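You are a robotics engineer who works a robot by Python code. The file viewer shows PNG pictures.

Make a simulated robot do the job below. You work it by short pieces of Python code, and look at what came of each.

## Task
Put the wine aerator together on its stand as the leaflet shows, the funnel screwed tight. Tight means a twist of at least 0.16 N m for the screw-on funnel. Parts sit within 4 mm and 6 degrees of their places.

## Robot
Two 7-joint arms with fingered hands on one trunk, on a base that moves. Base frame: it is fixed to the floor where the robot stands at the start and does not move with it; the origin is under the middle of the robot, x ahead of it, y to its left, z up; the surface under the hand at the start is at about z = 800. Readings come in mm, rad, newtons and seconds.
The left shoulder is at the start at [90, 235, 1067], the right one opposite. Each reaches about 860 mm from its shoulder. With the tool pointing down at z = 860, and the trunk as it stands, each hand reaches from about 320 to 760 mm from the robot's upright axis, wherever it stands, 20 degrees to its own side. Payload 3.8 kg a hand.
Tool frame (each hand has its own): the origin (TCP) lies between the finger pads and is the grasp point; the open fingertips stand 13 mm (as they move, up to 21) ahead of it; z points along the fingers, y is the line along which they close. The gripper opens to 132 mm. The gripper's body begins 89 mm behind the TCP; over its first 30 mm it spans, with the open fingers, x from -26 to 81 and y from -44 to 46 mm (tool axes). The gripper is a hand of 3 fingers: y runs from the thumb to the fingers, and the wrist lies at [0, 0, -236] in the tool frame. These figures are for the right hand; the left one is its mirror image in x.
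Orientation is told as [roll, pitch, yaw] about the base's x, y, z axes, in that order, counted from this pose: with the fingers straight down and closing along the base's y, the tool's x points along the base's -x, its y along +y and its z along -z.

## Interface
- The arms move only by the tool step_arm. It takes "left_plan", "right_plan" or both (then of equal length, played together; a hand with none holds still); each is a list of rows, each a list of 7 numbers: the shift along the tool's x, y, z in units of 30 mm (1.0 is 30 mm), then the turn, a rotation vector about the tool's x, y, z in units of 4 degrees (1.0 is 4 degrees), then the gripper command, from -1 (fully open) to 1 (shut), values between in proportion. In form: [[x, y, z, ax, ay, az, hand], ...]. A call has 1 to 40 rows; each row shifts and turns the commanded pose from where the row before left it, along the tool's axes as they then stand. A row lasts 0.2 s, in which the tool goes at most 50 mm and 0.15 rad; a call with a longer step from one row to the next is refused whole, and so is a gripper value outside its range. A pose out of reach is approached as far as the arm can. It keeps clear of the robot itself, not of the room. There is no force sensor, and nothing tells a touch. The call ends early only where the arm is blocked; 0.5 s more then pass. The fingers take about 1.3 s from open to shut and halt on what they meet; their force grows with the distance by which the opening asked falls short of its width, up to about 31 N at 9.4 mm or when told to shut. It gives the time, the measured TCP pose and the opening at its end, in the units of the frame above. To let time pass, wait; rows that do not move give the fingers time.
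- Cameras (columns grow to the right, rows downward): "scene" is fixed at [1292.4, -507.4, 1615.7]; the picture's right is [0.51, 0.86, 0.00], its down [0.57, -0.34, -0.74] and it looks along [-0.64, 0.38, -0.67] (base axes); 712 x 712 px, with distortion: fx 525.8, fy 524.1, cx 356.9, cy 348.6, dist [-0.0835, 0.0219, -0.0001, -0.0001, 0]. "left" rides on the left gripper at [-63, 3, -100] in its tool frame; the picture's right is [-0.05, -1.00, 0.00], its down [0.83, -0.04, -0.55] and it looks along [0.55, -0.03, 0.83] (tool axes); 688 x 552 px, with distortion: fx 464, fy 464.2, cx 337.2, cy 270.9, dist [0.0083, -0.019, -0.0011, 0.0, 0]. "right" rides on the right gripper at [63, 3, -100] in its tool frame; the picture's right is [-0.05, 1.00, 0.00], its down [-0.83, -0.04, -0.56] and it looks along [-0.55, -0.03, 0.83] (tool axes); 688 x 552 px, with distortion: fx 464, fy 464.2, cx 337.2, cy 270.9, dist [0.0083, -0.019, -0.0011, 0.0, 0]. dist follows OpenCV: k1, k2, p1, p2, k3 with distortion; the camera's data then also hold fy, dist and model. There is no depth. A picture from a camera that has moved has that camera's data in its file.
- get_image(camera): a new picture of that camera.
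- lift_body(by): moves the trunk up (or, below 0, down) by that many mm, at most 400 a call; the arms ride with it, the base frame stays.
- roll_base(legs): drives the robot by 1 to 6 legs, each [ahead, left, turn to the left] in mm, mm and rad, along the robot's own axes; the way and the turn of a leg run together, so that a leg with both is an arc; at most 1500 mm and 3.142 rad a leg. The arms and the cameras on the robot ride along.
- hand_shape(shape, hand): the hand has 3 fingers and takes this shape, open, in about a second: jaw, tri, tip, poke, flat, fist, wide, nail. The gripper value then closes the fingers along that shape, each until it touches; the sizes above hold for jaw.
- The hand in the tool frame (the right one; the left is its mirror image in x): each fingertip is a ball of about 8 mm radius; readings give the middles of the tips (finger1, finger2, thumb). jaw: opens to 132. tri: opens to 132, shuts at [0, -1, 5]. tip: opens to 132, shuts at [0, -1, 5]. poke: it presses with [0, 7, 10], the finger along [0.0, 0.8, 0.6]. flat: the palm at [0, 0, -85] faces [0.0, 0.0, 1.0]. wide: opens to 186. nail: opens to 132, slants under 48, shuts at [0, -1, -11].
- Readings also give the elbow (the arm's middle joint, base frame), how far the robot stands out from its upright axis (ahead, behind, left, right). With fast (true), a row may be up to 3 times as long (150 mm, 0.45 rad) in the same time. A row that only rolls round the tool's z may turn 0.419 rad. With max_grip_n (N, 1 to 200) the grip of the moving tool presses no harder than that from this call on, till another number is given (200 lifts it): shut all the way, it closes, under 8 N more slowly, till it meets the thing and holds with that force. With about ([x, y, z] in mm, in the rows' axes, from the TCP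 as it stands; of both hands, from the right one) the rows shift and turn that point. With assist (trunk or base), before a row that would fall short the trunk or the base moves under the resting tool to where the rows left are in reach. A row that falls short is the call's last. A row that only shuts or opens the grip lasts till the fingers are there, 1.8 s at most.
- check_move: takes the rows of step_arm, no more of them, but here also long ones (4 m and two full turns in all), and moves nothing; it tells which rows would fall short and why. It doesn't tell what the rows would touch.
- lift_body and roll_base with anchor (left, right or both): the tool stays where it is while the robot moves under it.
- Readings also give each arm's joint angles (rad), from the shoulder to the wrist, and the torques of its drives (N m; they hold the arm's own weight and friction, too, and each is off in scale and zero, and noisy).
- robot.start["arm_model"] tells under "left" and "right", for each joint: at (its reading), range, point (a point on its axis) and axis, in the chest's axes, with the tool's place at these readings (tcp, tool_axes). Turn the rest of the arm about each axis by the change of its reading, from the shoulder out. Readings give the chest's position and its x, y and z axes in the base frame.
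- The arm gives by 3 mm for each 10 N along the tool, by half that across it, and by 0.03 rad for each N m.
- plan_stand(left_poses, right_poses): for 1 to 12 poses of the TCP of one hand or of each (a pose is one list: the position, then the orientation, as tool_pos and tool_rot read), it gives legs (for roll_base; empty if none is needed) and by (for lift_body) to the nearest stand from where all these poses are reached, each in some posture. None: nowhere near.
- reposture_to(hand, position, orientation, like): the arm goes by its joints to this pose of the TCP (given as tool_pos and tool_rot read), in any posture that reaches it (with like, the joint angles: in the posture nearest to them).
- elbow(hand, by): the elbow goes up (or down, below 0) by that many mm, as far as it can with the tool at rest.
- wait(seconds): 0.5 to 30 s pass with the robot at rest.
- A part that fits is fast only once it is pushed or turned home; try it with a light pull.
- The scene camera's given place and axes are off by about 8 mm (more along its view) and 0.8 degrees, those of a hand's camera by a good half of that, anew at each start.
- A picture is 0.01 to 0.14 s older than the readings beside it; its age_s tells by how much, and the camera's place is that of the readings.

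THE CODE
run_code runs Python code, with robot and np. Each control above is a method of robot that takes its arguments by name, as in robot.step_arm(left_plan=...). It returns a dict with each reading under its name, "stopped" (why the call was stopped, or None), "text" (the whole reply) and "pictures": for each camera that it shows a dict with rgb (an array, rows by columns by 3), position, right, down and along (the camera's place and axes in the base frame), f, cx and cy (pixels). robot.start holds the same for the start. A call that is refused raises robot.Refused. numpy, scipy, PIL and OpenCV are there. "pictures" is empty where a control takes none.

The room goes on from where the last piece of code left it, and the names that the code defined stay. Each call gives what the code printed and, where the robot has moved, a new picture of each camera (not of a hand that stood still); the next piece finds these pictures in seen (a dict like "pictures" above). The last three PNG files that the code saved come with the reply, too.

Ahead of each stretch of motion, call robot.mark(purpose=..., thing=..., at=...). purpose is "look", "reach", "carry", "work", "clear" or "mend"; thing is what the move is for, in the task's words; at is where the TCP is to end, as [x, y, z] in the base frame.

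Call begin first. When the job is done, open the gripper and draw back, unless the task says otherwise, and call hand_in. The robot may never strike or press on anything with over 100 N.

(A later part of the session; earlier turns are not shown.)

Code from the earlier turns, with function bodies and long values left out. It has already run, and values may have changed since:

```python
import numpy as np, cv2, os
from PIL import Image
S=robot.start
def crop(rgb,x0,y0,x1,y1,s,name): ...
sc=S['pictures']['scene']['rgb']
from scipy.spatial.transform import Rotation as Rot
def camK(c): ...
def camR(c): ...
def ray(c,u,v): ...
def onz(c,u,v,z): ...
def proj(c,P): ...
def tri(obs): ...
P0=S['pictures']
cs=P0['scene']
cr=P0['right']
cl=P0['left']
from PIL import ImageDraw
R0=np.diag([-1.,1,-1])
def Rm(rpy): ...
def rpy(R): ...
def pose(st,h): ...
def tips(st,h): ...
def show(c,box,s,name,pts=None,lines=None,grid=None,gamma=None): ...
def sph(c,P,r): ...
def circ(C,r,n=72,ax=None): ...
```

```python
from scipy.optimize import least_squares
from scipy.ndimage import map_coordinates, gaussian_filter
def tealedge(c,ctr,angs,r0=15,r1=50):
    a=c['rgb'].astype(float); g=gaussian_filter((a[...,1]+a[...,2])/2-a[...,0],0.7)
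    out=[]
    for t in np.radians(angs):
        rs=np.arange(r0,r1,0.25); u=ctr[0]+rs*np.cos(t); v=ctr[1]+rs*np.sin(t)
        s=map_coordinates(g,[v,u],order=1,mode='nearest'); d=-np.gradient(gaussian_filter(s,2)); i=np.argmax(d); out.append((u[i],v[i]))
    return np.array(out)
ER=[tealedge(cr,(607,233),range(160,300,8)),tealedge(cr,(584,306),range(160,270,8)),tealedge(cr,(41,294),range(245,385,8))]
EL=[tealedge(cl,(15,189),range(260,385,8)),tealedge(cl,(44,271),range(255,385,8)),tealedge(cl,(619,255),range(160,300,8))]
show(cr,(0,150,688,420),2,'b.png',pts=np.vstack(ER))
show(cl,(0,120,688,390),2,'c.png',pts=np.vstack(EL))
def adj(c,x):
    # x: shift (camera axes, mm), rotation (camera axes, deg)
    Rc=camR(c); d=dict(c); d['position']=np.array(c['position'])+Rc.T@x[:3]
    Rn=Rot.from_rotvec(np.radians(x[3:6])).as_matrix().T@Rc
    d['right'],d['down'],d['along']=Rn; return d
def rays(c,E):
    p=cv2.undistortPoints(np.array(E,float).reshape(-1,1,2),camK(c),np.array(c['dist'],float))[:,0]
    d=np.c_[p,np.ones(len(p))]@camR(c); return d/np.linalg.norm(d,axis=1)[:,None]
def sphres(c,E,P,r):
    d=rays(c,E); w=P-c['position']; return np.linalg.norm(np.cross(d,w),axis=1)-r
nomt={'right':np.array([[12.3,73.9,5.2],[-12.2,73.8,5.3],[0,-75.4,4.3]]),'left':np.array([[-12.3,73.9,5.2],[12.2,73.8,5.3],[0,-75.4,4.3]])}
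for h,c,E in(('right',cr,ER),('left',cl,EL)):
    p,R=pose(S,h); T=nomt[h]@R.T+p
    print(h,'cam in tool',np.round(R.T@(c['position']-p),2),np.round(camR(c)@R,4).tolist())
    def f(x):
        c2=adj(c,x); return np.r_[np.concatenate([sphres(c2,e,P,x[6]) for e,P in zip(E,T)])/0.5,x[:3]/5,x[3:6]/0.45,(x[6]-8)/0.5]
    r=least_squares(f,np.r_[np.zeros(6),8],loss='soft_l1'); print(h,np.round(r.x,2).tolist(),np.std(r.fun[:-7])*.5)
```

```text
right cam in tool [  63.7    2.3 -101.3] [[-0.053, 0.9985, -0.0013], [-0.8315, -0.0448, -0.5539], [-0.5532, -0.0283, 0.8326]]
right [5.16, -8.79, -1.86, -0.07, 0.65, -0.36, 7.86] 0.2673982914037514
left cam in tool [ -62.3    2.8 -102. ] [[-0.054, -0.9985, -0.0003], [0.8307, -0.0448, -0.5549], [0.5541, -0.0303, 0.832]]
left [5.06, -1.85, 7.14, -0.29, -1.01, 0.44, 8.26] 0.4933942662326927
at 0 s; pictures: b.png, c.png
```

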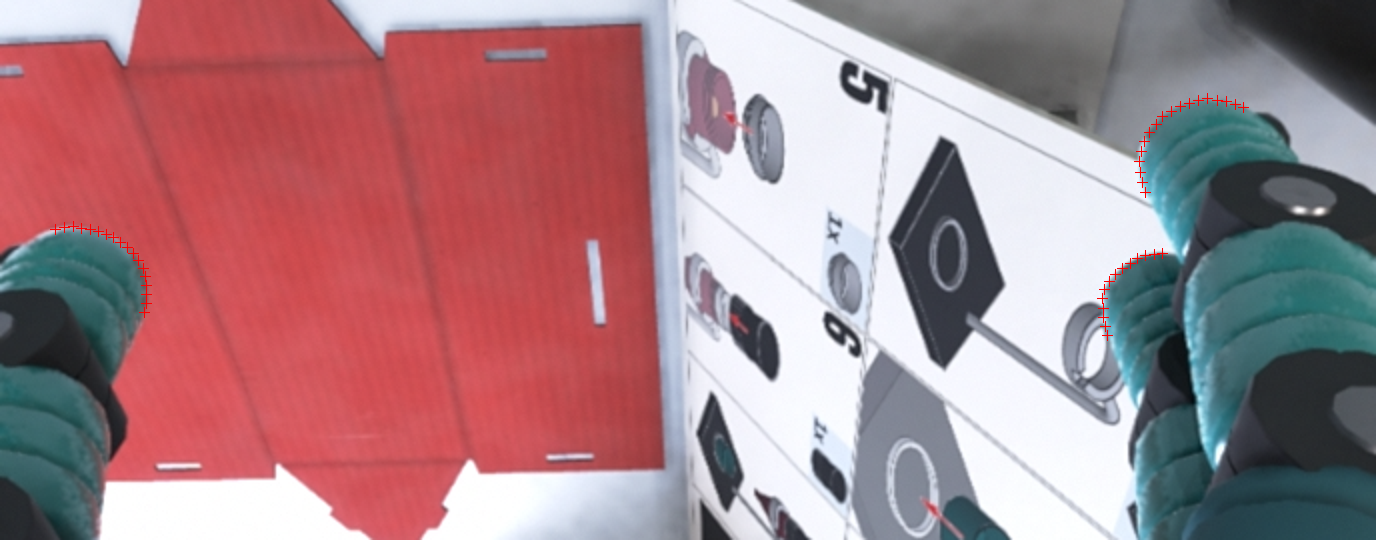

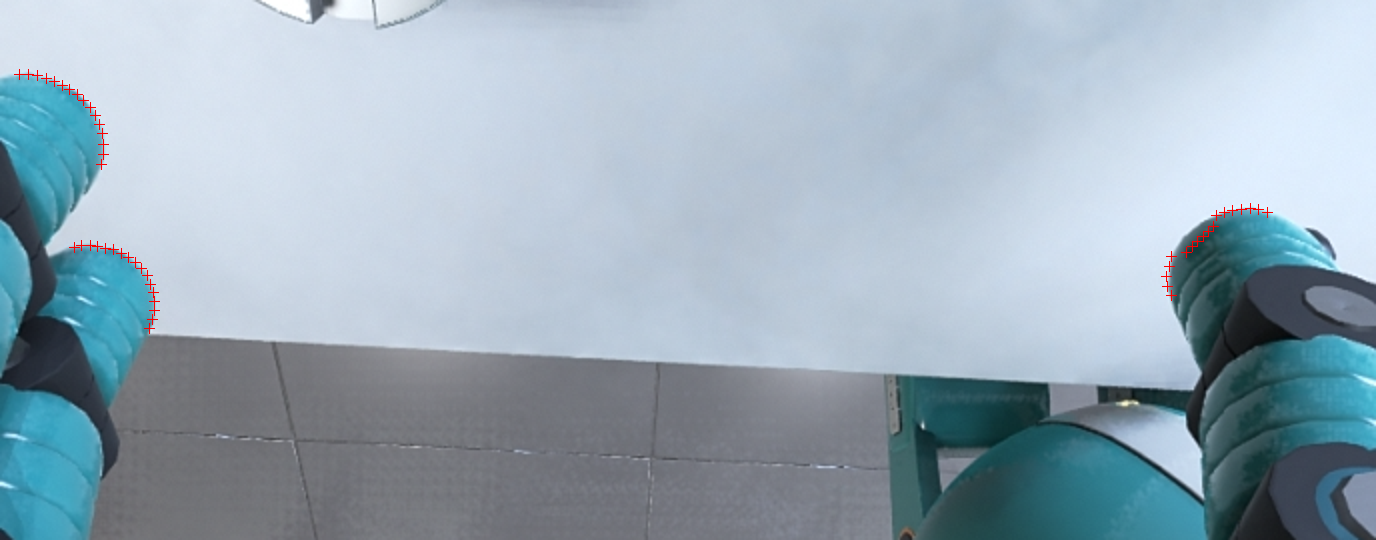

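```python
from scipy.spatial.transform import Slerp
np.set_printoptions(precision=2,suppress=True,linewidth=160)
CAL={'right':np.array([5.16,-8.79,-1.86,-0.07,0.65,-0.36]),'left':np.array([5.06,-1.85,7.14,-0.29,-1.01,0.44]),'scene':np.zeros(6)}
AM=S['arm_model']
def fk(h,q,all=False):
    m=AM[h]; R=np.eye(3); t=np.zeros(3); pts=[]
    for i in range(7):
        a=np.array(m['axis'][i]);a/=np.linalg.norm(a);p=np.array(m['point'][i])
        pts.append(R@p+t)
        Ri=Rot.from_rotvec(a*(q[i]-m['at'][i])).as_matrix()
        t=t+R@(p-Ri@p); R=R@Ri
    P=R@np.array(m['tcp'])+t; Rt=R@np.array(m['tool_axes']).T
    return (P,Rt,np.array(pts)) if all else (P,Rt)
def chest(st): return np.array(st['chest position']),np.array(st['chest axes']).T
def chest_at(x,y,hd,off=(41.2,0,1062.7),pitch=np.arcsin(0.4666)):
    Rz=Rot.from_euler('z',hd).as_matrix(); return np.array([x,y,0])+Rz@np.array(off),Rz@Rot.from_euler('y',pitch).as_matrix()
def ik(h,ch,P,R,q0,w=0.5):
    cp,cR=ch; Pl=cR.T@(np.array(P)-cp); Rl=cR.T@R; rg=np.array(AM[h]['range']); q0=np.clip(q0,rg[:,0]+1e-3,rg[:,1]-1e-3)
    def f(q):
        p,r=fk(h,q); return np.r_[p-Pl,200*Rot.from_matrix(r@Rl.T).as_rotvec(),w*(q-q0)]
    r=least_squares(f,q0,bounds=(rg[:,0],rg[:,1]),max_nfev=60); pts=fk(h,r.x,True)[2]@cR.T+cp
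    return r.x,np.linalg.norm(r.fun[:6]),pts
def Rdown(yaw): return Rm([0,0,np.radians(yaw)])
def Rtilt(head,tilt,roll=0):
    # fingers lean forward along heading by tilt from vertical; roll about tool z
    return Rot.from_euler('z',head,degrees=True).as_matrix()@Rot.from_euler('y',-tilt,degrees=True).as_matrix()@R0@Rot.from_euler('z',roll,degrees=True).as_matrix()
def g_of(w): return float(np.clip(1-2*w/132,-1,1))
def rows_from(p,R,poses):
    rows=[]
    for P,Rn,g in poses:
        rows.append([*(R.T@(P-p)/30),*(np.degrees(Rot.from_matrix(R.T@Rn).as_rotvec())/4),g]); p,R=P,Rn
    return [[float(x) for x in r] for r in rows]
def path(p,R,g0,wps,v=40,w=0.13,n=None,blend=0.25,ease=True):
    # wps: list of (pos,R,grip); corners rounded, speed eased at both ends
    Ps=[np.array(p,float)]+[np.array(x[0],float) for x in wps]; Rs=Rot.from_matrix([R]+[x[1] for x in wps]); Gs=[g0]+[x[2] for x in wps]
    T=[0]
    for i in range(len(wps)):
        T.append(T[-1]+max(np.linalg.norm(Ps[i+1]-Ps[i])/v,(Rs[i].inv()*Rs[i+1]).magnitude()/w,1e-3))
    T=np.array(T); N=n or max(1,int(np.ceil(T[-1]+(1 if ease and T[-1]>1.5 else 0))))
    sp=np.ones(N)
    if ease and N>=3: sp[0]=sp[-1]=0.5
    ts=np.cumsum(sp)/sp.sum()*T[-1]; ts[-1]=T[-1]
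    sl=Slerp(T,Rs); Ps=np.array(Ps); lin=lambda t:np.array([np.interp(t,T,Ps[:,k]) for k in range(3)])
    out=[]
    for t in ts:
        hw=min(blend*4,t,T[-1]-t)
        P=np.mean([lin(t+d) for d in np.linspace(-hw,hw,9)],axis=0)
        out.append((P,sl(min(t,T[-1])).as_matrix(),float(np.interp(t,T,Gs))))
    return out
def simq(h,ch,q,poses,every=1):
    for i,(P,R,g) in enumerate(poses):
        q,e,pts=ik(h,ch,P,R,q)
        if i%every==0 or i==len(poses)-1: print(i,np.round(P),q,'err',round(e,1),'elbow',np.round(pts[3]))
    return q
for h in('left','right'):
    cp,cR=chest(S); P,R,pts=fk(h,S[h+'_joint angles'],True); print(cR@P+cp,rpy(cR@R)); print(pts@cR.T+cp)
p,R=pose(S,'right'); p=p-[100,0,0]
for sg in(-1,1):
    ps=path(p,R,-1,[((p+[245,-235,980])/2,Rdown(sg*90),-1),([245,-235,980],Rdown(sg*180),-1)])
    print('dir',sg); simq('right',chest_at(-100,0,0),np.array(S['right_joint angles']),ps,6)
```

```text
[ 358.3   344.58 1068.13] [0. 0. 0.]
[[  60.69  174.6  1053.37]
 [  89.55  235.99 1065.87]
 [ 108.36  327.81 1089.73]
 [ 174.07  532.95 1163.34]
 [ 243.3   486.9  1218.42]
 [ 358.38  344.38 1304.5 ]
 [ 358.39  344.43 1249.52]]
[ 370.36   27.7  1088.37] [-0.  0. -0.]
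[[  60.69 -173.2  1053.37]
 [  89.18 -232.1  1075.41]
 [ 180.87 -241.41 1104.89]
 [ 392.97 -236.95 1187.37]
 [ 404.52 -152.1  1238.49]
 [ 370.55   27.74 1324.78]
 [ 370.51   27.73 1269.71]]
dir -1
0 [ 270.   22. 1087.] [ 2.32  0.62 -0.88  1.7   1.98 -2.    0.24] err 0.0 elbow [ 291. -243. 1188.]
6 [ 264.  -41. 1061.] [ 2.29  0.86 -0.95  1.92  2.07 -1.9   0.96] err 0.0 elbow [ 278. -319. 1189.]
12 [ 258. -104. 1035.] [ 2.27  1.12 -1.04  2.11  2.11 -1.79  1.61] err 0.0 elbow [ 245. -392. 1191.]
18 [ 252. -167. 1008.] [ 2.26  1.37 -1.13  2.25  2.12 -1.71  2.21] err 0.0 elbow [ 194. -455. 1188.]
24 [ 246. -230.  982.] [ 2.22  1.62 -1.21  2.35  2.08 -1.66  2.77] err 0.0 elbow [ 132. -504. 1178.]
25 [ 245. -235.  980.] [ 2.22  1.64 -1.22  2.35  2.08 -1.65  2.82] err 0.0 elbow [ 126. -507. 1177.]
dir 1
0 [ 270.   22. 1087.] [ 2.32  0.62 -0.88  1.7   1.98 -2.01  0.12] err 0.0 elbow [ 291. -243. 1187.]
6 [ 264.  -41. 1061.] [ 2.19  0.79 -0.81  1.92  2.01 -2.01 -0.61] err 0.0 elbow [ 292. -305. 1160.]
12 [ 258. -104. 1034.] [ 2.05  0.97 -0.73  2.1   2.04 -2.01 -1.4 ] err 0.0 elbow [ 276. -368. 1133.]
18 [ 252. -167. 1008.] [ 1.87  1.16 -0.61  2.23  2.05 -2.01 -2.26] err 0.0 elbow [ 242. -432. 1107.]
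24 [ 246. -230.  982.] [ 1.67  1.31 -0.45  2.38  2.04 -2.01 -3.  ] err 26.1 elbow [ 202. -477. 1086.]
25 [ 245. -235.  980.] [ 1.67  1.31 -0.46  2.41  2.04 -2.01 -3.  ] err 36.7 elbow [ 203. -476. 1087.]
at 0 s; pictures: none, as the robot has not moved
```

```python
show(cs,(205,310,435,470),5,'a.png',grid=10)
show(cr,(0,50,350,450),3,'b.png',grid=20)
show(cs,(205,265,275,345),12,'c.png',grid=5)
```

```text
at 0 s; pictures: a.png, b.png, c.png
```

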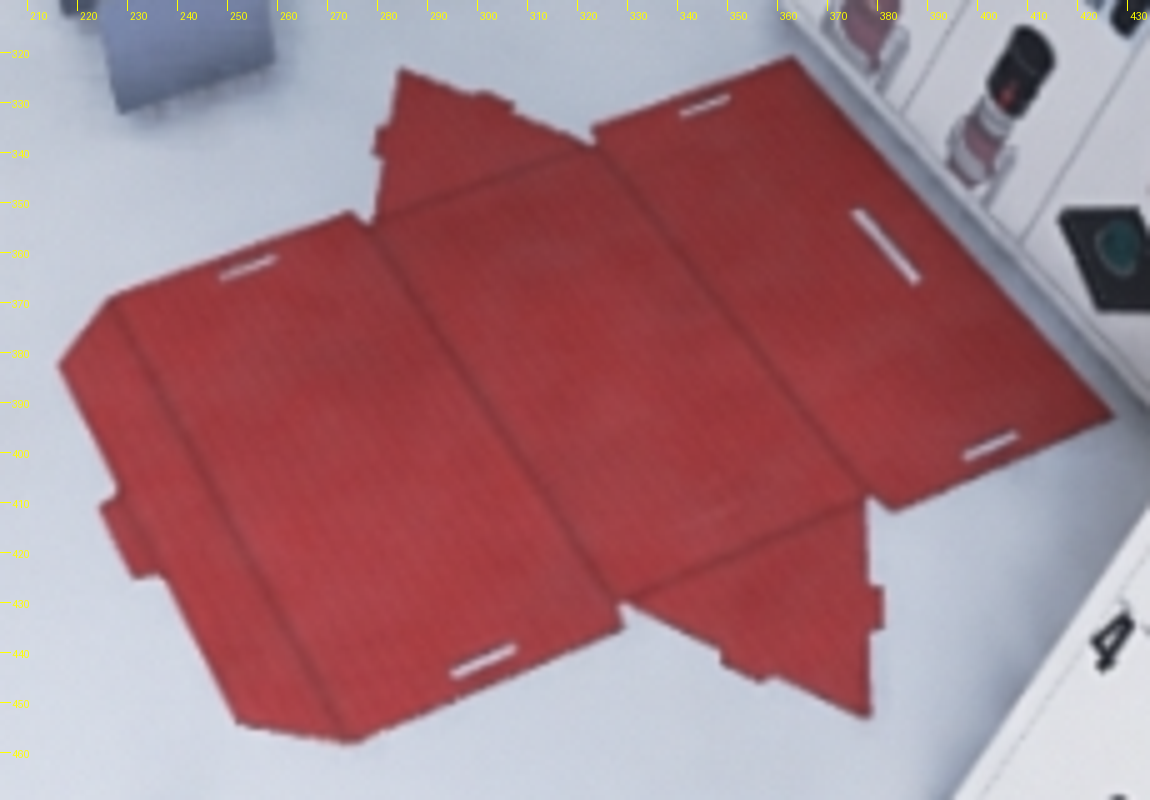

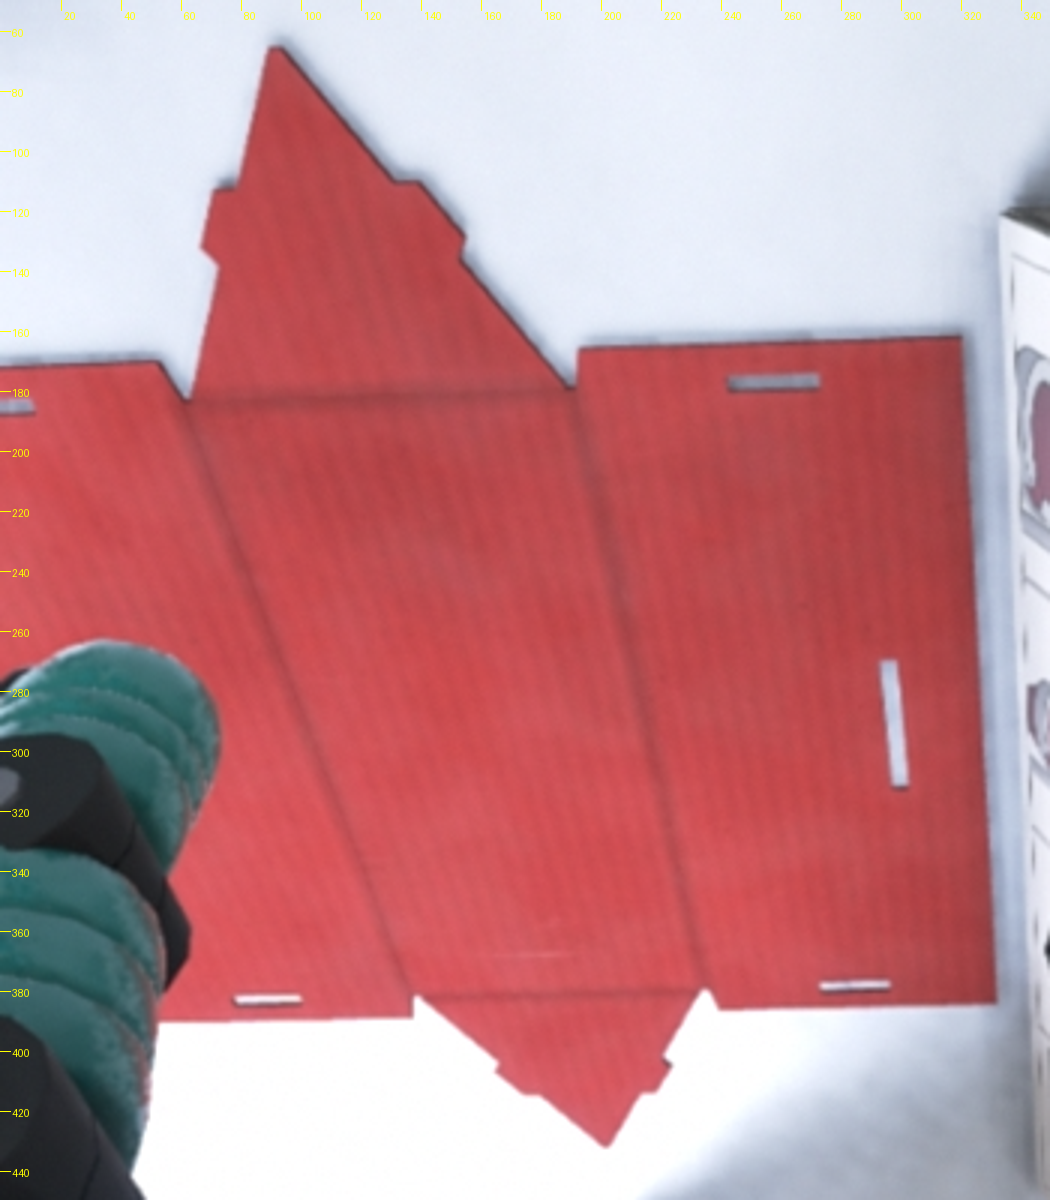

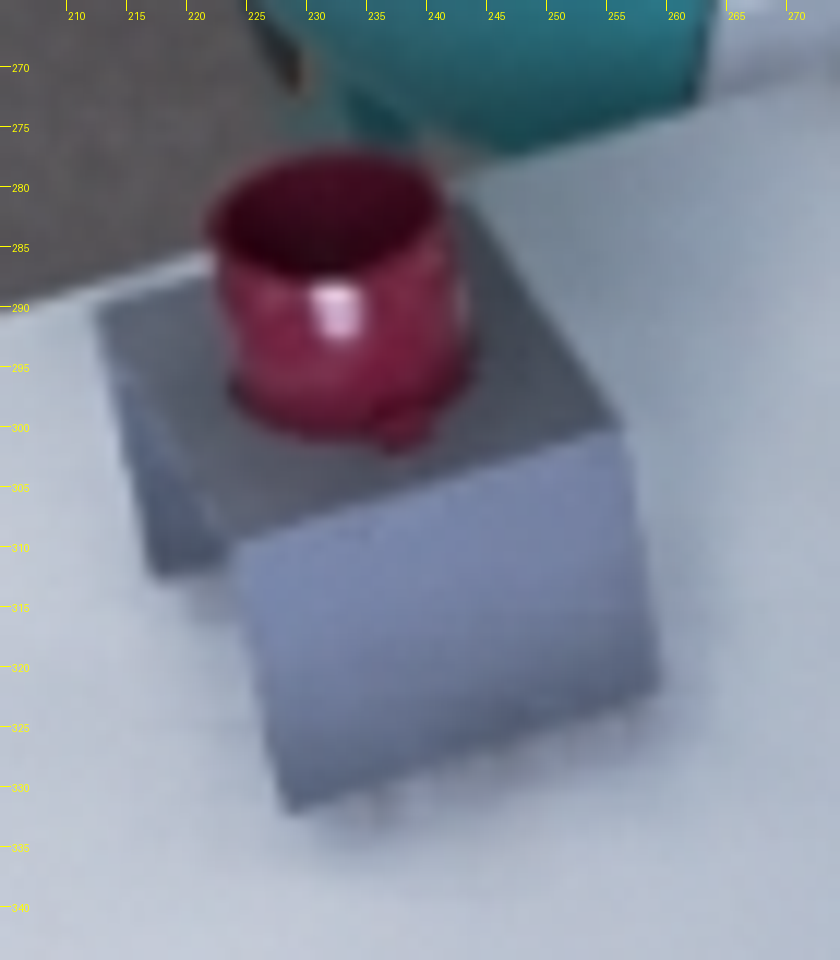

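```python
def un(box,s,X,Y): return (box[0]+X/s-.5,box[1]+Y/s-.5)
A=lambda X,Y:un((205,310),5,X,Y); B=lambda X,Y:un((0,50),3,X,Y); C=lambda X,Y:un((205,265),12,X,Y); F=lambda X,Y:un((300,100),5,X,Y)
pairs=[(A(402,68),B(275,46)),(A(793,55),B(962,337)),(A(1115,416),B(997,1003)),(A(869,717),B(606,1147)),(A(705,105),B(774,382)),(A(886,246),B(895,723)),(A(991,446),B(855,986)),(A(484,661),B(268,1000)),(A(351,210),B(159,362)),(A(591,127),B(580,348)),(A(893,513),B(720,1009)),(A(624,629),B(414,1017))]
ftip=[(F(936,374),tips(S,'left')[0]),(F(905,358),tips(S,'left')[1]),(F(688,428),tips(S,'left')[2]),(F(390,464),tips(S,'right')[0]),(F(423,484),tips(S,'right')[1]),(F(117,552),tips(S,'right')[2])]
def f(x):
    c1=adj(cs,x[:6]); c2=adj(cr,x[6:12]); z=x[12]; p,R=pose(S,'right'); T=nomt['right']@R.T+p
    r=[proj(c1,onz(c2,*b,z))[0]-a for a,b in pairs]; r=list(np.ravel(r)/0.4)
    r+=list(np.ravel([proj(c1,P)[0]-a for a,P in ftip])/0.6)
    r+=list(np.concatenate([sphres(c2,e,P,8) for e,P in zip(ER,T)])/1.5)
    return np.r_[r,x[:3]/8,x[3:6]/0.8,x[6:9]/5,x[9:12]/0.45]
r=least_squares(f,np.r_[np.zeros(6),CAL['right'],805]); print(r.x,r.fun[:36])
CAL['scene']=r.x[:6]; CAL['right']=r.x[6:12]; ZT=r.x[12]-1
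cs2=adj(cs,CAL['scene']); cl2=adj(cl,CAL['left']); cr2=adj(cr,CAL['right'])
b1=onz(cs2,*C(285,815),ZT); b2=onz(cs2,*C(661,688),ZT); b3=onz(cs2,*C(152,582),ZT); print(b1,b2,b3)
for z in(860,870,880,890): print(z,onz(cs2,*C(232,545),z),onz(cs2,*C(624,424),z),onz(cs2,*C(95,313),z),onz(cs2,*C(468,200),z))
for z in(900,910,920,930): print(z,onz(cs2,*C(326,212),z))
print('ring',tri([(cs2,*un((440,190),12,515,245)),(cl2,162,45)]))
for n,(u,v),z in [('cup',(584,313),ZT+14),('sieve',(574,403),ZT+10),('diff',(238,488),ZT+5),('funnel',(333,538),ZT+55)]: print(n,onz(cs2,u,v,z))
for u,v in [(137,311),(215,289),(300,265),(398,236),(466,217),(497,221),(600,287),(711,365),(200,467),(298,711)]: print('edge S',(u,v),onz(cs2,u,v,ZT))
for u,v in [(80,288),(250,297),(440,306),(590,314)]: print('edge L',onz(cl2,u,v,ZT))
```

```text
[  2.62  -4.36  -1.36  -0.58  -0.08  -0.51   6.07  -8.74  -1.67   0.04   0.26  -0.03 800.24] [-0.26  0.65  0.22  0.17  0.23  0.04 -0.54  0.65 -0.13 -0.09 -0.18 -1.52 -0.14 -0.12  0.31  0.52  0.2   0.95  0.15 -0.27 -0.3  -0.52  0.47 -0.39  0.44  1.1
 -0.01  0.4  -0.88 -0.25  1.39 -0.68  0.01  0.37 -0.89 -0.98]
[ 317.89 -286.43  799.24] [ 318.57 -205.69  799.24] [ 232.52 -284.72  799.24]
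860 [ 307.75 -283.53  860.  ] [ 309.97 -202.37  860.  ] [ 220.32 -281.85  860.  ] [ 221.4  -201.19  860.  ]
870 [ 320.71 -286.44  870.  ] [ 322.89 -206.34  870.  ] [ 234.42 -284.78  870.  ] [ 235.49 -205.17  870.  ]
880 [ 333.66 -289.34  880.  ] [ 335.82 -210.31  880.  ] [ 248.53 -287.7   880.  ] [ 249.58 -209.16  880.  ]
890 [ 346.62 -292.24  890.  ] [ 348.74 -214.28  890.  ] [ 262.63 -290.63  890.  ] [ 263.67 -213.15  890.  ]
900 [ 267.41 -242.93  900.  ]
910 [ 281.64 -246.55  910.  ]
920 [ 295.88 -250.18  920.  ]
930 [ 310.11 -253.81  930.  ]
ring (array([389.97, 405.66, 976.08]), [array([ 0.3, -0. ]), array([2.2, 1.7])])
cup [704.83 503.32 813.24]
sieve [902.47 253.04 809.24]
diff [ 739.94 -422.62  804.24]
funnel [ 932.79 -332.2   854.24]
edge S (137, 311) [ 120.83 -460.01  799.24]
edge S (215, 289) [ 131.25 -255.78  799.24]
edge S (300, 265) [141.66 -10.84 799.24]
edge S (398, 236) [145.95 316.04 799.24]
edge S (466, 217) [153.39 575.05 799.24]
edge S (497, 221) [222.39 646.36 799.24]
edge S (600, 287) [637.43 649.84 799.24]
edge S (711, 365) [982.31 636.62 799.24]
edge S (200, 467) [ 658.63 -467.65  799.24]
edge S (298, 711) [1106.92 -482.32  799.24]
edge L [143.61 585.07 799.24]
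edge L [140.15 420.1  799.24]
edge L [137.35 232.11 799.24]
edge L [133.82  80.93 799.24]
at 0 s; pictures: none, as the robot has not moved
```

```python
ST=S; CMD={h:[*pose(S,h),-1.0] for h in('left','right')}; LOG=[]; SHOTS={}
def brief(st):
    print('t',st['clock'],'stopped',st['stopped'],'base',st['robot x, y, heading'],'chest',st['chest position'])
    for h in('left','right'):
        print(h,st[h+'_tool_pos'],np.round(np.degrees(st[h+'_tool_rot']),1),'w',st[h+'_gripper_width'],'q',st[h+'_joint angles'],'elb',st[h+'_elbow'])
def upd(r,resync=()):
    global ST
    ST=r; LOG.append(r)
    for h in resync: CMD[h][0],CMD[h][1]=pose(r,h)
def mkrows(h,poses): return rows_from(CMD[h][0],CMD[h][1],poses)
def pth(h,wps,**k): return path(*CMD[h],wps,**k)
def chk(**plans):
    r=robot.check_move(**{h+'_plan':mkrows(h,ps) for h,ps in plans.items()}); print(r['text']); return r
def run(quiet=False,opts={},**plans):
    r=robot.step_arm(**{h+'_plan':mkrows(h,ps) for h,ps in plans.items()},**opts)
    upd(r)
    for h,ps in plans.items():
        CMD[h]=[ps[-1][0].copy(),ps[-1][1].copy(),ps[-1][2]]
        p,R=pose(r,h); e=p-CMD[h][0]; er=np.degrees(Rot.from_matrix(R@CMD[h][1].T).as_rotvec())
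        if not quiet: print(h,'err',e,er)
    if r['stopped']: print('STOPPED',r['text'])
    return r
def roll(legs,**k):
    r=robot.roll_base(legs=[[float(x) for x in l] for l in legs],**k); upd(r,('left','right'))
    if r['stopped']: print('STOPPED',r['text'])
    return r
def cam(name,pics=None):
    c=(pics or seen)[name]; return adj(c,CAL[name])
robot.mark(purpose='reach',thing='aerator body',at=[277,-245,985])
r=roll([[-150,0,0]]); brief(r)
p=CMD['right'][0]
ps=pth('right',[((p+[277,-245,985])/2+[15,0,10],Rdown(-75),-0.7),([277,-245,985],Rdown(-150),g_of(90))],w=0.14)
print(len(ps)); c=chk(right=ps); print(c.keys())
```

```text
t 1.7 stopped None base [-144.7, 2.8, -0.004] chest [-106.9, 0.3, 1063.5]
left [209.4, 342.4, 1069.2] [-0.1 -0.1  0. ] w 131.9 q [1.831, 1.812, -0.641, 2.04, -0.995, 2.011, -0.679] elb [23.7, 531.8, 1165.1]
right [220.3, 26.5, 1088.6] [-0.1  0.  -0.1] w 131.7 q [2.323, 0.607, -0.874, 1.686, 1.976, -2.011, 0.188] elb [242.2, -237.6, 1186.7]
20
every row is in reach
right fingertips at the last pose, as now bent (base frame): [[325.0, -302.0, 980.0], [304.0, -314.0, 980.0], [240.0, -179.0, 981.0]]
dict_keys(['stopped', 'text', 'every row is in reach', 'right fingertips at the last pose, as now bent (base frame)', 'pictures'])
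at 2 s; pictures: scene, right, left
```

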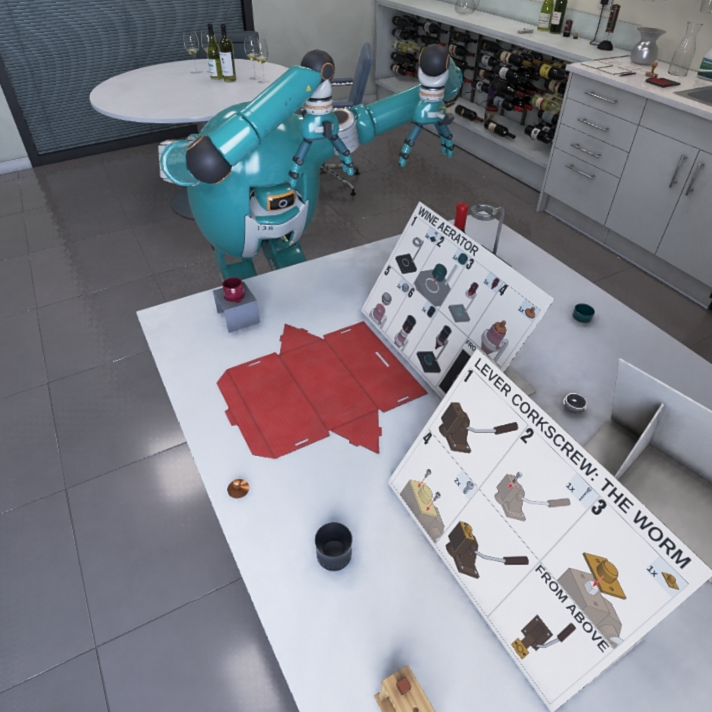

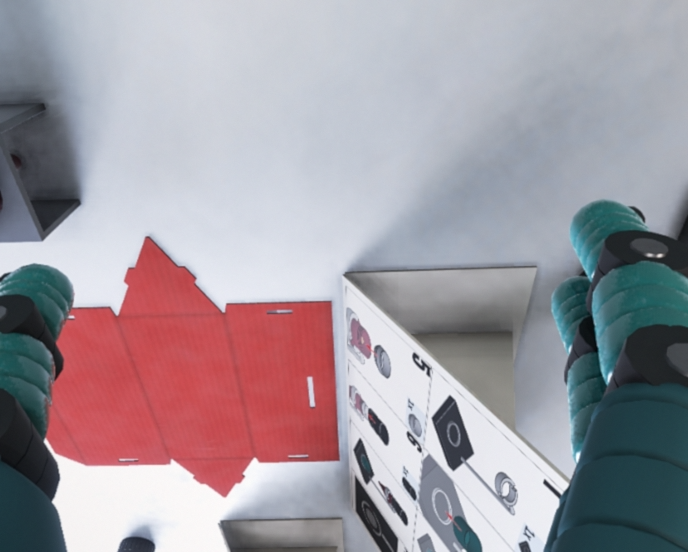

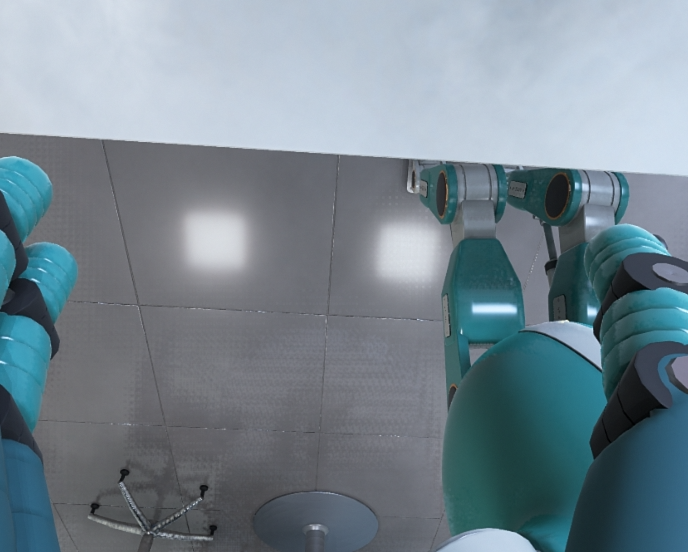

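```python
SHOTS['s1']=(dict(seen),ST)
r=run(right=ps); brief(r); print(r.keys()); print(r['right_fingertips'])
```

```text
right err [1.1 1.  0.5] [ 0.11 -0.07 -0.29]
t 6.2 stopped None base [-145.2, 2.8, -0.006] chest [-106.9, -0.0, 1065.0]
left [209.7, 342.5, 1069.0] [-0.1 -0.1  0. ] w 131.9 q [1.827, 1.813, -0.644, 2.042, -0.997, 2.004, -0.681] elb [24.3, 533.5, 1163.9]
right [278.1, -244.0, 985.5] [  -0.1    0.1 -150.3] w 90.1 q [2.33, 1.536, -1.457, 2.066, 1.995, -1.632, 2.093] elb [104.8, -487.9, 1189.9]
dict_keys(['stopped', 'text', 'clock', 'left_tool_pos', 'left_tool_rot', 'left_gripper_width', 'left_shape', 'left_fingertips', 'left_joint angles', 'left_joint torques', 'left_elbow', 'right_tool_pos', 'right_tool_rot', 'right_gripper_width', 'right_shape', 'right_fingertips', 'right_joint angles', 'right_joint torques', 'right_elbow', "right joints allow a turn about the tool's z of", 'trunk travel left (down, up)', 'robot x, y, heading', 'stands out', 'chest position', 'chest axes', 'pictures'])
[[12.3, 53.4, 5.9], [-12.2, 53.1, 6.6], [-0.6, -52.5, 5.1]]
at 6 s; pictures: scene, right
```

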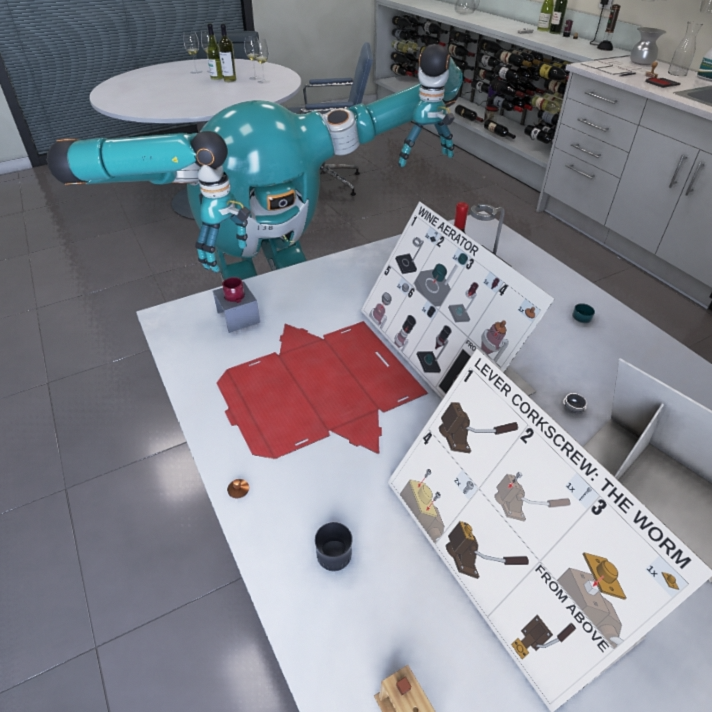

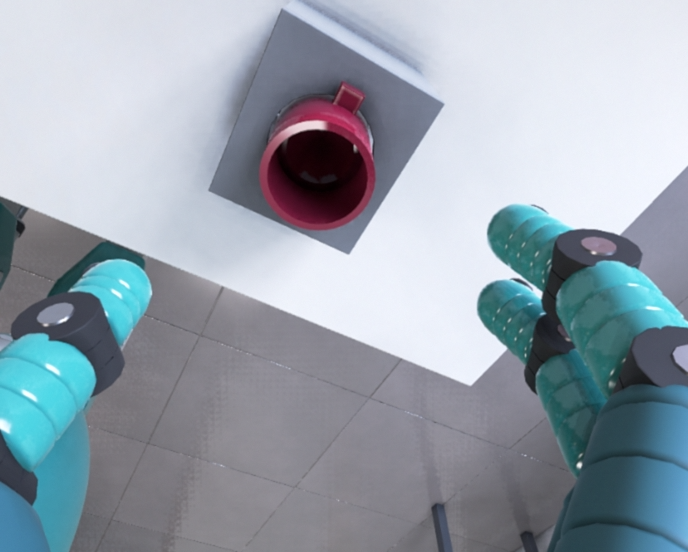

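```python
SHOTS['s2']=(dict(seen),ST)
print(ST["right joints allow a turn about the tool's z of"])
c=cam('right'); 
show(c,(200,0,450,260),4,'a.png',grid=10,gamma=0.7)
show(c,(0,150,688,420),2,'b.png',lines=[sph(c,P,8) for P in tips(ST,'right')])
```

```text
[0.873, -5.061]
at 6 s; pictures: a.png, b.png
```

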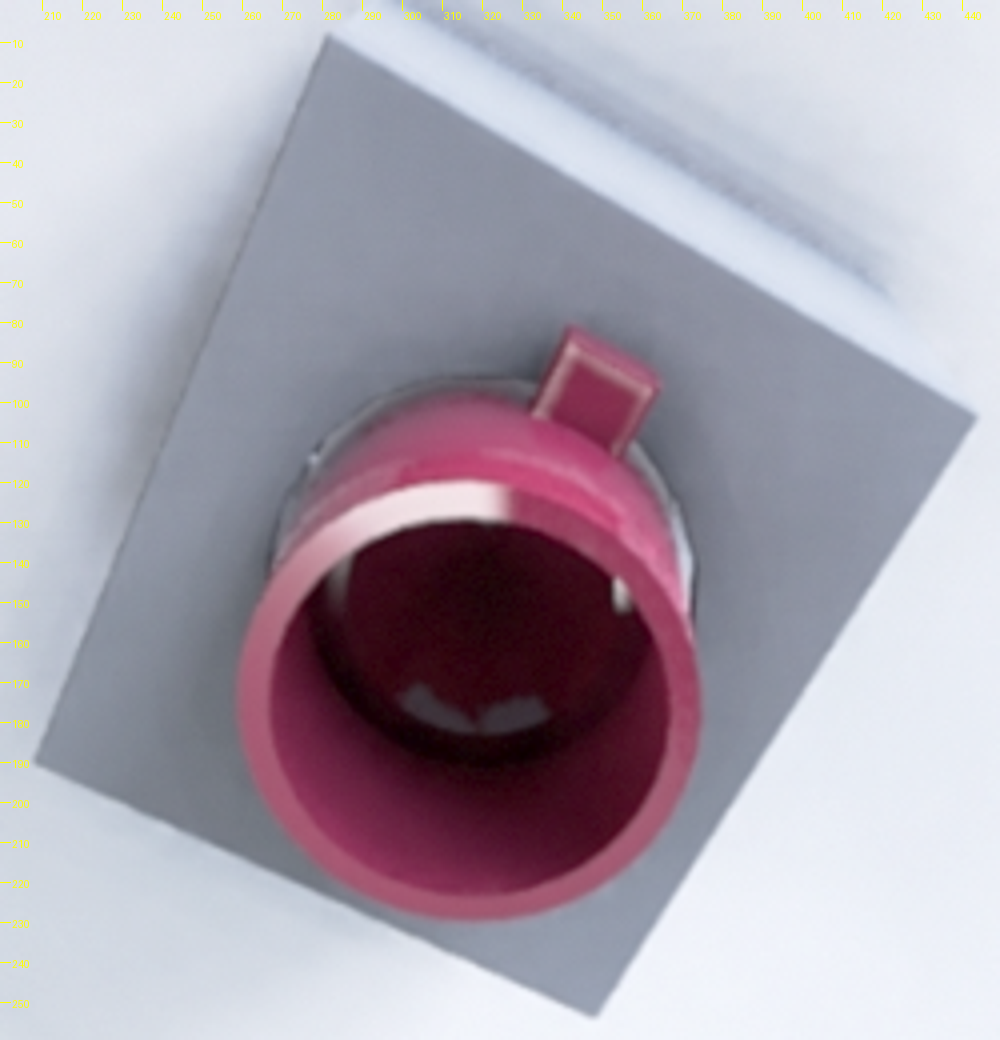

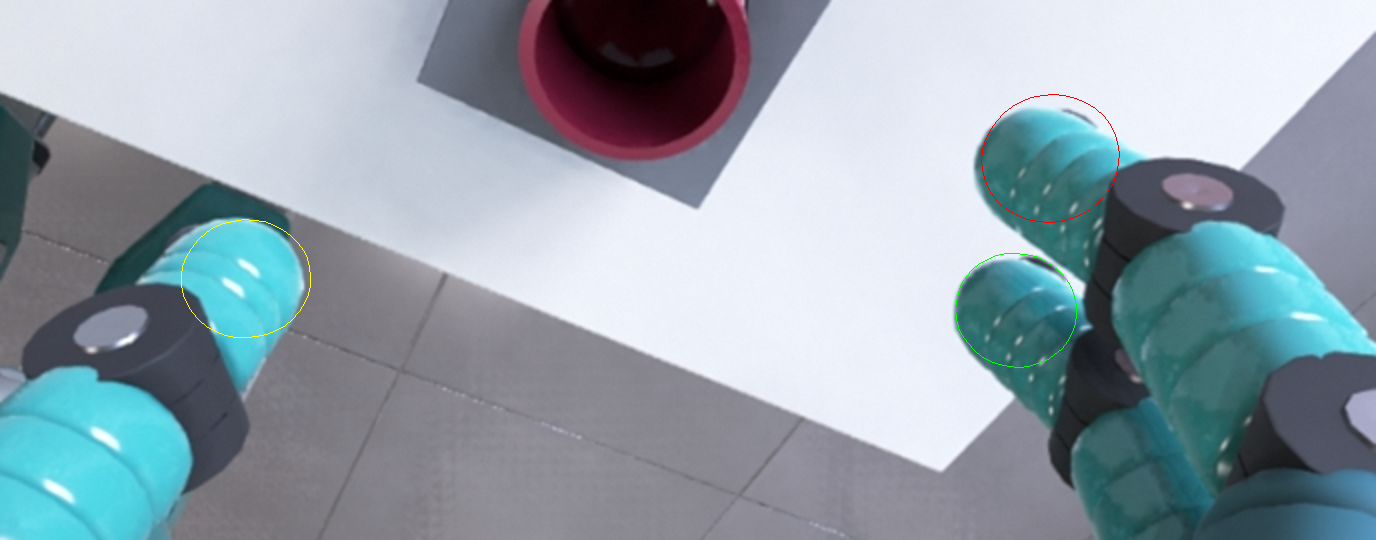

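```python
SHOTS['s0']=(dict(P0),S)
show(SHOTS['s1'][0]['right'],(0,80,350,510),2.5,'a.png',grid=20)
show(SHOTS['s2'][0]['scene'],(125,190,275,340),7,'b.png',grid=10)
```

```text
at 6 s; pictures: a.png, b.png
```

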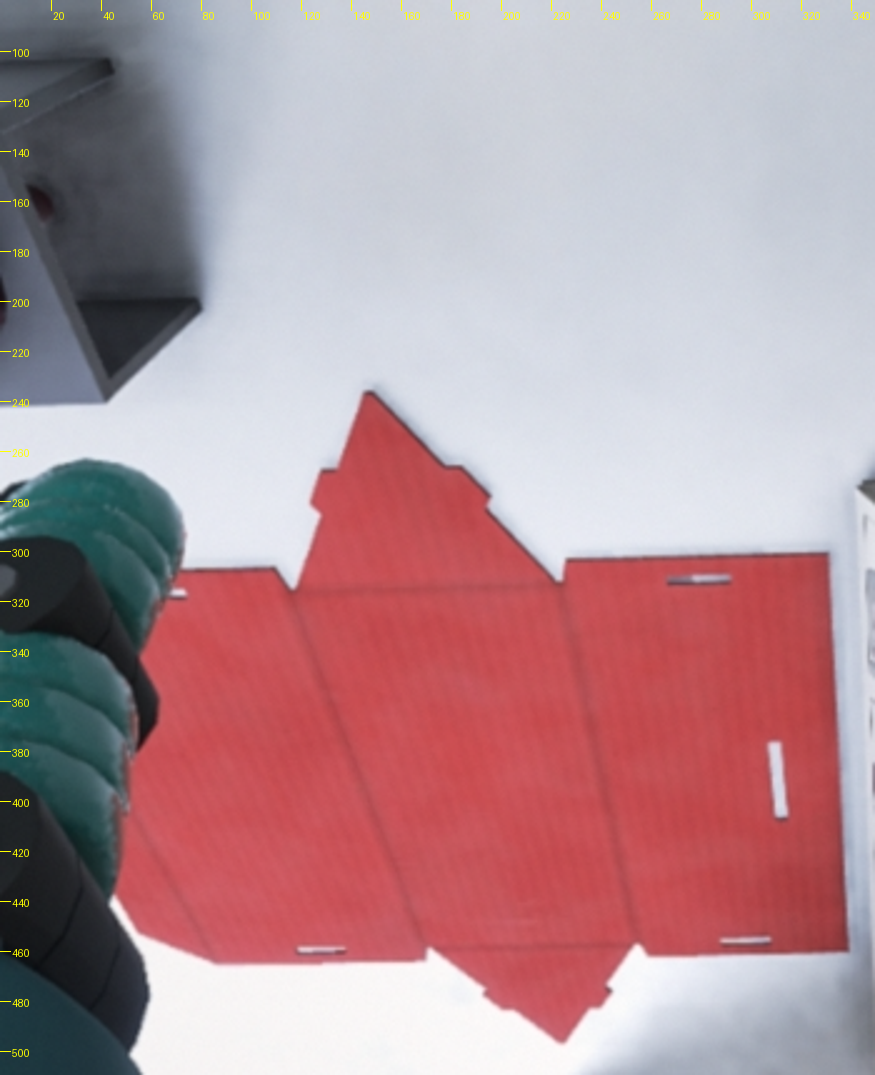

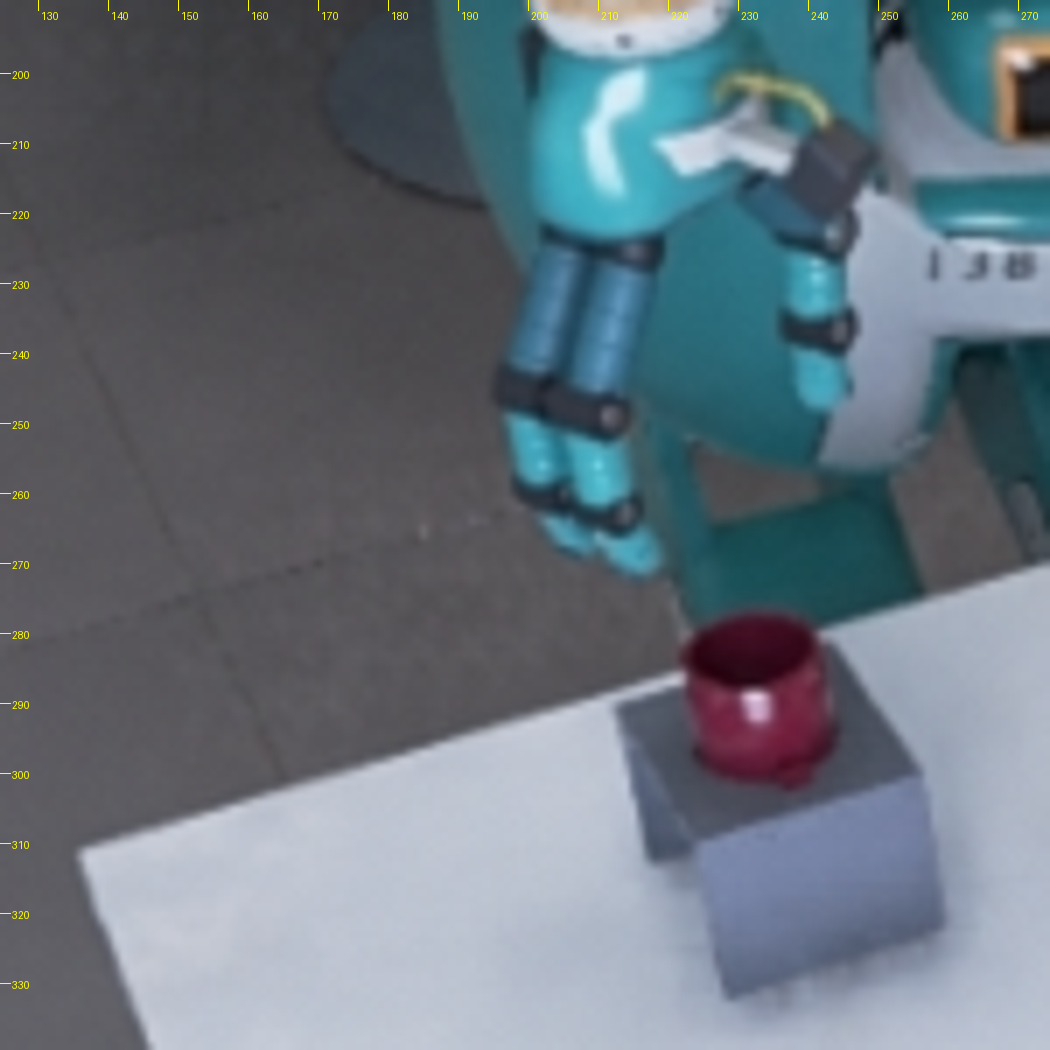

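```python
OBS={}; PLANE={}; CIRC={}; SPH=[]; FIX=[]
def ob(n,shot,cn,uv,sig=None): OBS.setdefault(n,[]).append((shot,cn,np.array(uv,float),sig or (0.4 if cn=='scene' else 0.6)))
D=lambda X,Y:un((0,80),2.5,X,Y); E_=lambda X,Y:un((200,0),4,X,Y); G=lambda X,Y:un((125,190),7,X,Y)
s1p=[D(369,392),D(829,553),D(849,951),D(563,1044),D(699,579),D(778,779),D(745,940),D(321,950),D(275,568),D(566,559),D(648,956),D(426,961)]
for i,((a,b),d) in enumerate(zip(pairs,s1p)):
    ob('red%d'%i,'s0','scene',a); ob('red%d'%i,'s0','right',b); ob('red%d'%i,'s1','right',d); PLANE['red%d'%i]=1.0
ob('h1','s0','scene',C(232,545)); ob('h1','s2','right',E_(977,416))
ob('h2','s0','scene',C(624,424)); ob('h2','s2','right',E_(328,33)); ob('h2','s1','right',D(107,402))
ob('h3','s0','scene',C(95,313)); ob('h3','s2','right',E_(597,1018))
ob('h4','s0','scene',C(468,200),0.8); ob('h4','s2','right',E_(34,762))
ob('hb2','s0','scene',C(661,688)); ob('hb2','s1','right',D(203,309)); PLANE['hb2']=0
ob('tc','s0','scene',G(76,851)); ob('tc','s2','right',un((0,150),2,942,472)); PLANE['tc']=0
FIX=[('s0','scene',a,P) for a,P in ftip]
for e,P in zip(ER,nomt['right']): SPH.append(('s0','right',e,P))
for e,P in zip(EL,nomt['left']): SPH.append(('s0','left',e,P))
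CIRC['bodyrim']=dict(x=[277,-245,907,22],obs=[('s2','right',[E_(*p) for p in [(238,697),(702,712),(470,480),(475,920),(300,545),(640,560),(310,858),(635,860)]]),('s0','scene',[C(*p) for p in[(208,226),(444,196),(335,150),(260,168),(400,158)]])])
CAMT={'right':np.array([63,3,-100.]),'left':np.array([-63,3,-100.])}
def circres(c,E,x):
    d=rays(c,E); o=c['position']; t=(x[2]-o[2])/d[:,2]; Q=o+d*t[:,None]; v=Q[:,:2]-x[:2]; rr=np.linalg.norm(v,axis=1)
    N=np.c_[x[:2]+v/rr[:,None]*x[3],np.full(len(v),x[2])]; tg=np.c_[-v[:,1],v[:,0],0*rr]/rr[:,None]
    a=proj(c,N); b=proj(c,N+tg*0.1)-a; b/=np.linalg.norm(b,axis=1)[:,None]; e=np.array(E)-a
    return e[:,0]*b[:,1]-e[:,1]*b[:,0]
PTS={}; SHADJ={}
def bundle(verbose=True):
    global ZT
    keys=sorted({(s,c) for o in OBS.values() for s,c,_,_ in o if c!='scene'}|{(s,c) for v in CIRC.values() for s,c,_ in v['obs'] if c!='scene'})
    names=list(OBS); cn=list(CIRC); cams=['scene','right','left']
    for n in names:
        if n not in PTS:
            o=OBS[n]; PTS[n]=tri([(cam(c,SHOTS[s][0]),*uv) for s,c,uv,_ in o])[0] if len(o)>1 else onz(cam(o[0][1],SHOTS[o[0][0]][0]),*o[0][2],ZT+PLANE[n])
    x0=np.r_[np.concatenate([CAL[c] for c in cams]),ZT,np.concatenate([SHADJ.get(k,np.zeros(6)) for k in keys]),np.concatenate([PTS[n] for n in names]),np.concatenate([CIRC[n]['x'] for n in cn])]
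    i1=19+6*len(keys); i2=i1+3*len(names)
    def f(x,lab=None):
        cal={c:x[6*i:6*i+6] for i,c in enumerate(cams)}; cc={k:adj(SHOTS[k[0]][0][k[1]],cal[k[1]]+x[19+6*i:25+6*i]) for i,k in enumerate(keys)}
        sc_=adj(cs,cal['scene']); g=lambda s,c: sc_ if c=='scene' else cc[(s,c)]
        r=[x[0:3]/8,x[3:6]/0.8,x[6:9]/5,x[9:12]/0.45,x[12:15]/5,x[15:18]/0.45,[(x[18]-800)/10]]
        for i in range(len(keys)): r+=[x[19+6*i:22+6*i]/0.5,x[22+6*i:25+6*i]/0.08]
        for j,n in enumerate(names):
            P=x[i1+3*j:i1+3*j+3]
            for s,c,uv,sg in OBS[n]:
                e=(proj(g(s,c),P)[0]-uv)/sg; r.append(e)
                if lab is not None and np.abs(e).max()>2.5: lab.append((n,s,c,np.round(e*sg,1)))
            if n in PLANE: r.append([(P[2]-x[18]-PLANE[n])/0.7])
        for j,n in enumerate(cn):
            for s,c,E in CIRC[n]['obs']:
                e=circres(g(s,c),E,x[i2+4*j:i2+4*j+4]); r.append(e/(0.5 if c=='scene' else 0.8))
                if lab is not None and np.abs(e).max()>1.5: lab.append((n,s,c,np.round(e,1)))
        for s,c,a,P in FIX: r.append((proj(g(s,c),P)[0]-a)/0.7)
        for s,c,e,P in SPH:
            p,R=pose(SHOTS[s][1],c); c0=dict(SHOTS[s][0][c]); c0['position']=p+R@CAMT[c]
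            r.append(sphres(adj(c0,cal[c]),e,R@P+p,8)/3)
        return np.concatenate(r)
    r=least_squares(f,x0,loss='soft_l1',x_scale='jac',max_nfev=25); x=r.x
    sd=np.sqrt(np.diag(np.linalg.pinv(r.jac.T@r.jac)))
    for i,c in enumerate(cams): CAL[c]=x[6*i:6*i+6]; print(c,CAL[c],'+-',sd[6*i:6*i+6])
    ZT=x[18]; print('ZT',ZT,sd[18],'rms',np.std(r.fun))
    for i,k in enumerate(keys): SHADJ[k]=x[19+6*i:25+6*i]
    for j,n in enumerate(names): PTS[n]=x[i1+3*j:i1+3*j+3]
    for j,n in enumerate(cn): CIRC[n]['x']=x[i2+4*j:i2+4*j+4]; print(n,CIRC[n]['x'],'+-',sd[i2+4*j:i2+4*j+4])
    lab=[]; f(x,lab); print('outliers',lab)
import time; t=time.time(); bundle(); print(time.time()-t)
for n in('h1','h2','h3','h4','hb2','tc'): print(n,PTS[n])
c=cam('right'); bx=CIRC['bodyrim']['x']
for z in (872,876,880):
    Q=np.array([onz(c,*E_(*p),z) for p in[(571,343),(652,386),(533,416),(616,454)]]); m=Q[:2].mean(0)-bx[:3]; m2=Q[:2].mean(0)-Q[2:].mean(0)
    print(z,Q.tolist(),'ang',np.degrees(np.arctan2(m[1],m[0])),np.degrees(np.arctan2(m2[1],m2[0])),np.hypot(*m[:2]),np.linalg.norm(Q[0]-Q[1]),np.hypot(*(Q[2:,:2]-bx[:2]).T))
print('inner',[np.hypot(*(onz(c,*E_(*p),bx[2])-bx[:3])[:2]) for p in[(271,700),(669,710),(470,520),(475,893)]])
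```

```text
scene [-1.5  -4.59  4.13 -0.51  0.11 -0.42] +- [4.48 4.81 3.09 0.22 0.19 0.13]
right [ 5.3  -8.39 -2.    0.    0.25  0.27] +- [0.94 0.72 0.79 0.16 0.21 0.17]
left [ 2.53  0.36  5.18 -0.03 -0.    0.25] +- [1.43 1.1  1.42 0.44 0.44 0.38]
ZT 801.2717629054565 1.4881300587632074 rms 0.3378764230693416
bodyrim [ 273.58 -242.53  903.64   23.76] +- [1.   0.75 2.04 0.31]
outliers []
10.867820024490356
h1 [ 317.63 -283.14  868.8 ]
h2 [ 319.56 -203.69  868.72]
h3 [ 227.88 -281.77  867.29]
h4 [ 229.25 -201.53  866.78]
hb2 [ 319.35 -203.91  801.37]
tc [ 120.36 -459.03  801.05]
872 [[304.9650310230103, -238.4641924748742, 872.0], [304.96857350517155, -248.38612437582412, 872.0], [296.3109854783117, -238.17025679981697, 872.0], [296.7888638129111, -248.246318920435, 872.0]] ang -1.6296614932803146 -1.475965309862385 31.40027481846147 9.921932533345883 [23.15 23.9 ]
876 [[305.6924704867966, -238.05569399663082, 876.0], [305.69594593896744, -247.78988550246044, 876.0], [297.20217469831186, -237.76732010130823, 876.0], [297.67101073467205, -247.6527254120765, 876.0]] ang -0.6968776151503728 -1.4759653098625294 32.11735577636356 9.734192126259538 [24.1  24.63]
880 [[306.4199099505829, -237.64719551838746, 880.0], [306.4233183727633, -247.19364662909675, 880.0], [298.09336391831204, -237.36438340279952, 880.0], [298.5531576564331, -247.05913190371803, 880.0]] ang 0.1949391158918571 -1.4759653098622671 32.84257622138758 9.546451719173167 [25.05 25.38]
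inner [np.float64(20.393983434980854), np.float64(20.382722405083786), np.float64(20.313665906317553), np.float64(20.06454716316476)]
at 6 s; pictures: none, as the robot has not moved
```

```python
Rg=Rdown(-150); tgt=np.array([273.6,-242.5,897.])-Rg[:,1]*0.7
robot.mark(purpose='reach',thing='aerator body',at=tgt.tolist())
ps=pth('right',[(tgt+[0,0,35],Rg,g_of(74)),(tgt,Rg,g_of(66))],v=25)
ps.append((tgt,Rg,1.0))
r=run(right=ps,opts=dict(max_grip_n=20)); brief(r); print(r['right_fingertips'],r['right_joint torques'])
```

```text
right err [-0.95  0.49 -0.1 ] [ 0.25  0.14 -0.06]
t 9.4 stopped None base [-145.2, 2.8, -0.006] chest [-106.5, 0.5, 1063.2]
left [209.7, 342.4, 1069.0] [-0.1 -0.1  0. ] w 131.9 q [1.833, 1.81, -0.641, 2.039, -0.995, 2.011, -0.679] elb [25.3, 532.9, 1163.0]
right [272.3, -241.4, 896.9] [  -0.3    0.  -150.1] w 39.8 q [2.204, 1.534, -1.569, 2.183, 1.833, -1.429, 2.14] elb [113.8, -491.9, 1167.1]
[[12.2, 27.6, 5.1], [-11.6, 25.8, 5.5], [-0.2, -29.6, 4.0]] [9.67, -0.43, 7.66, 0.65, 0.05, 0.24, -0.03]
at 9 s; pictures: scene, right
```

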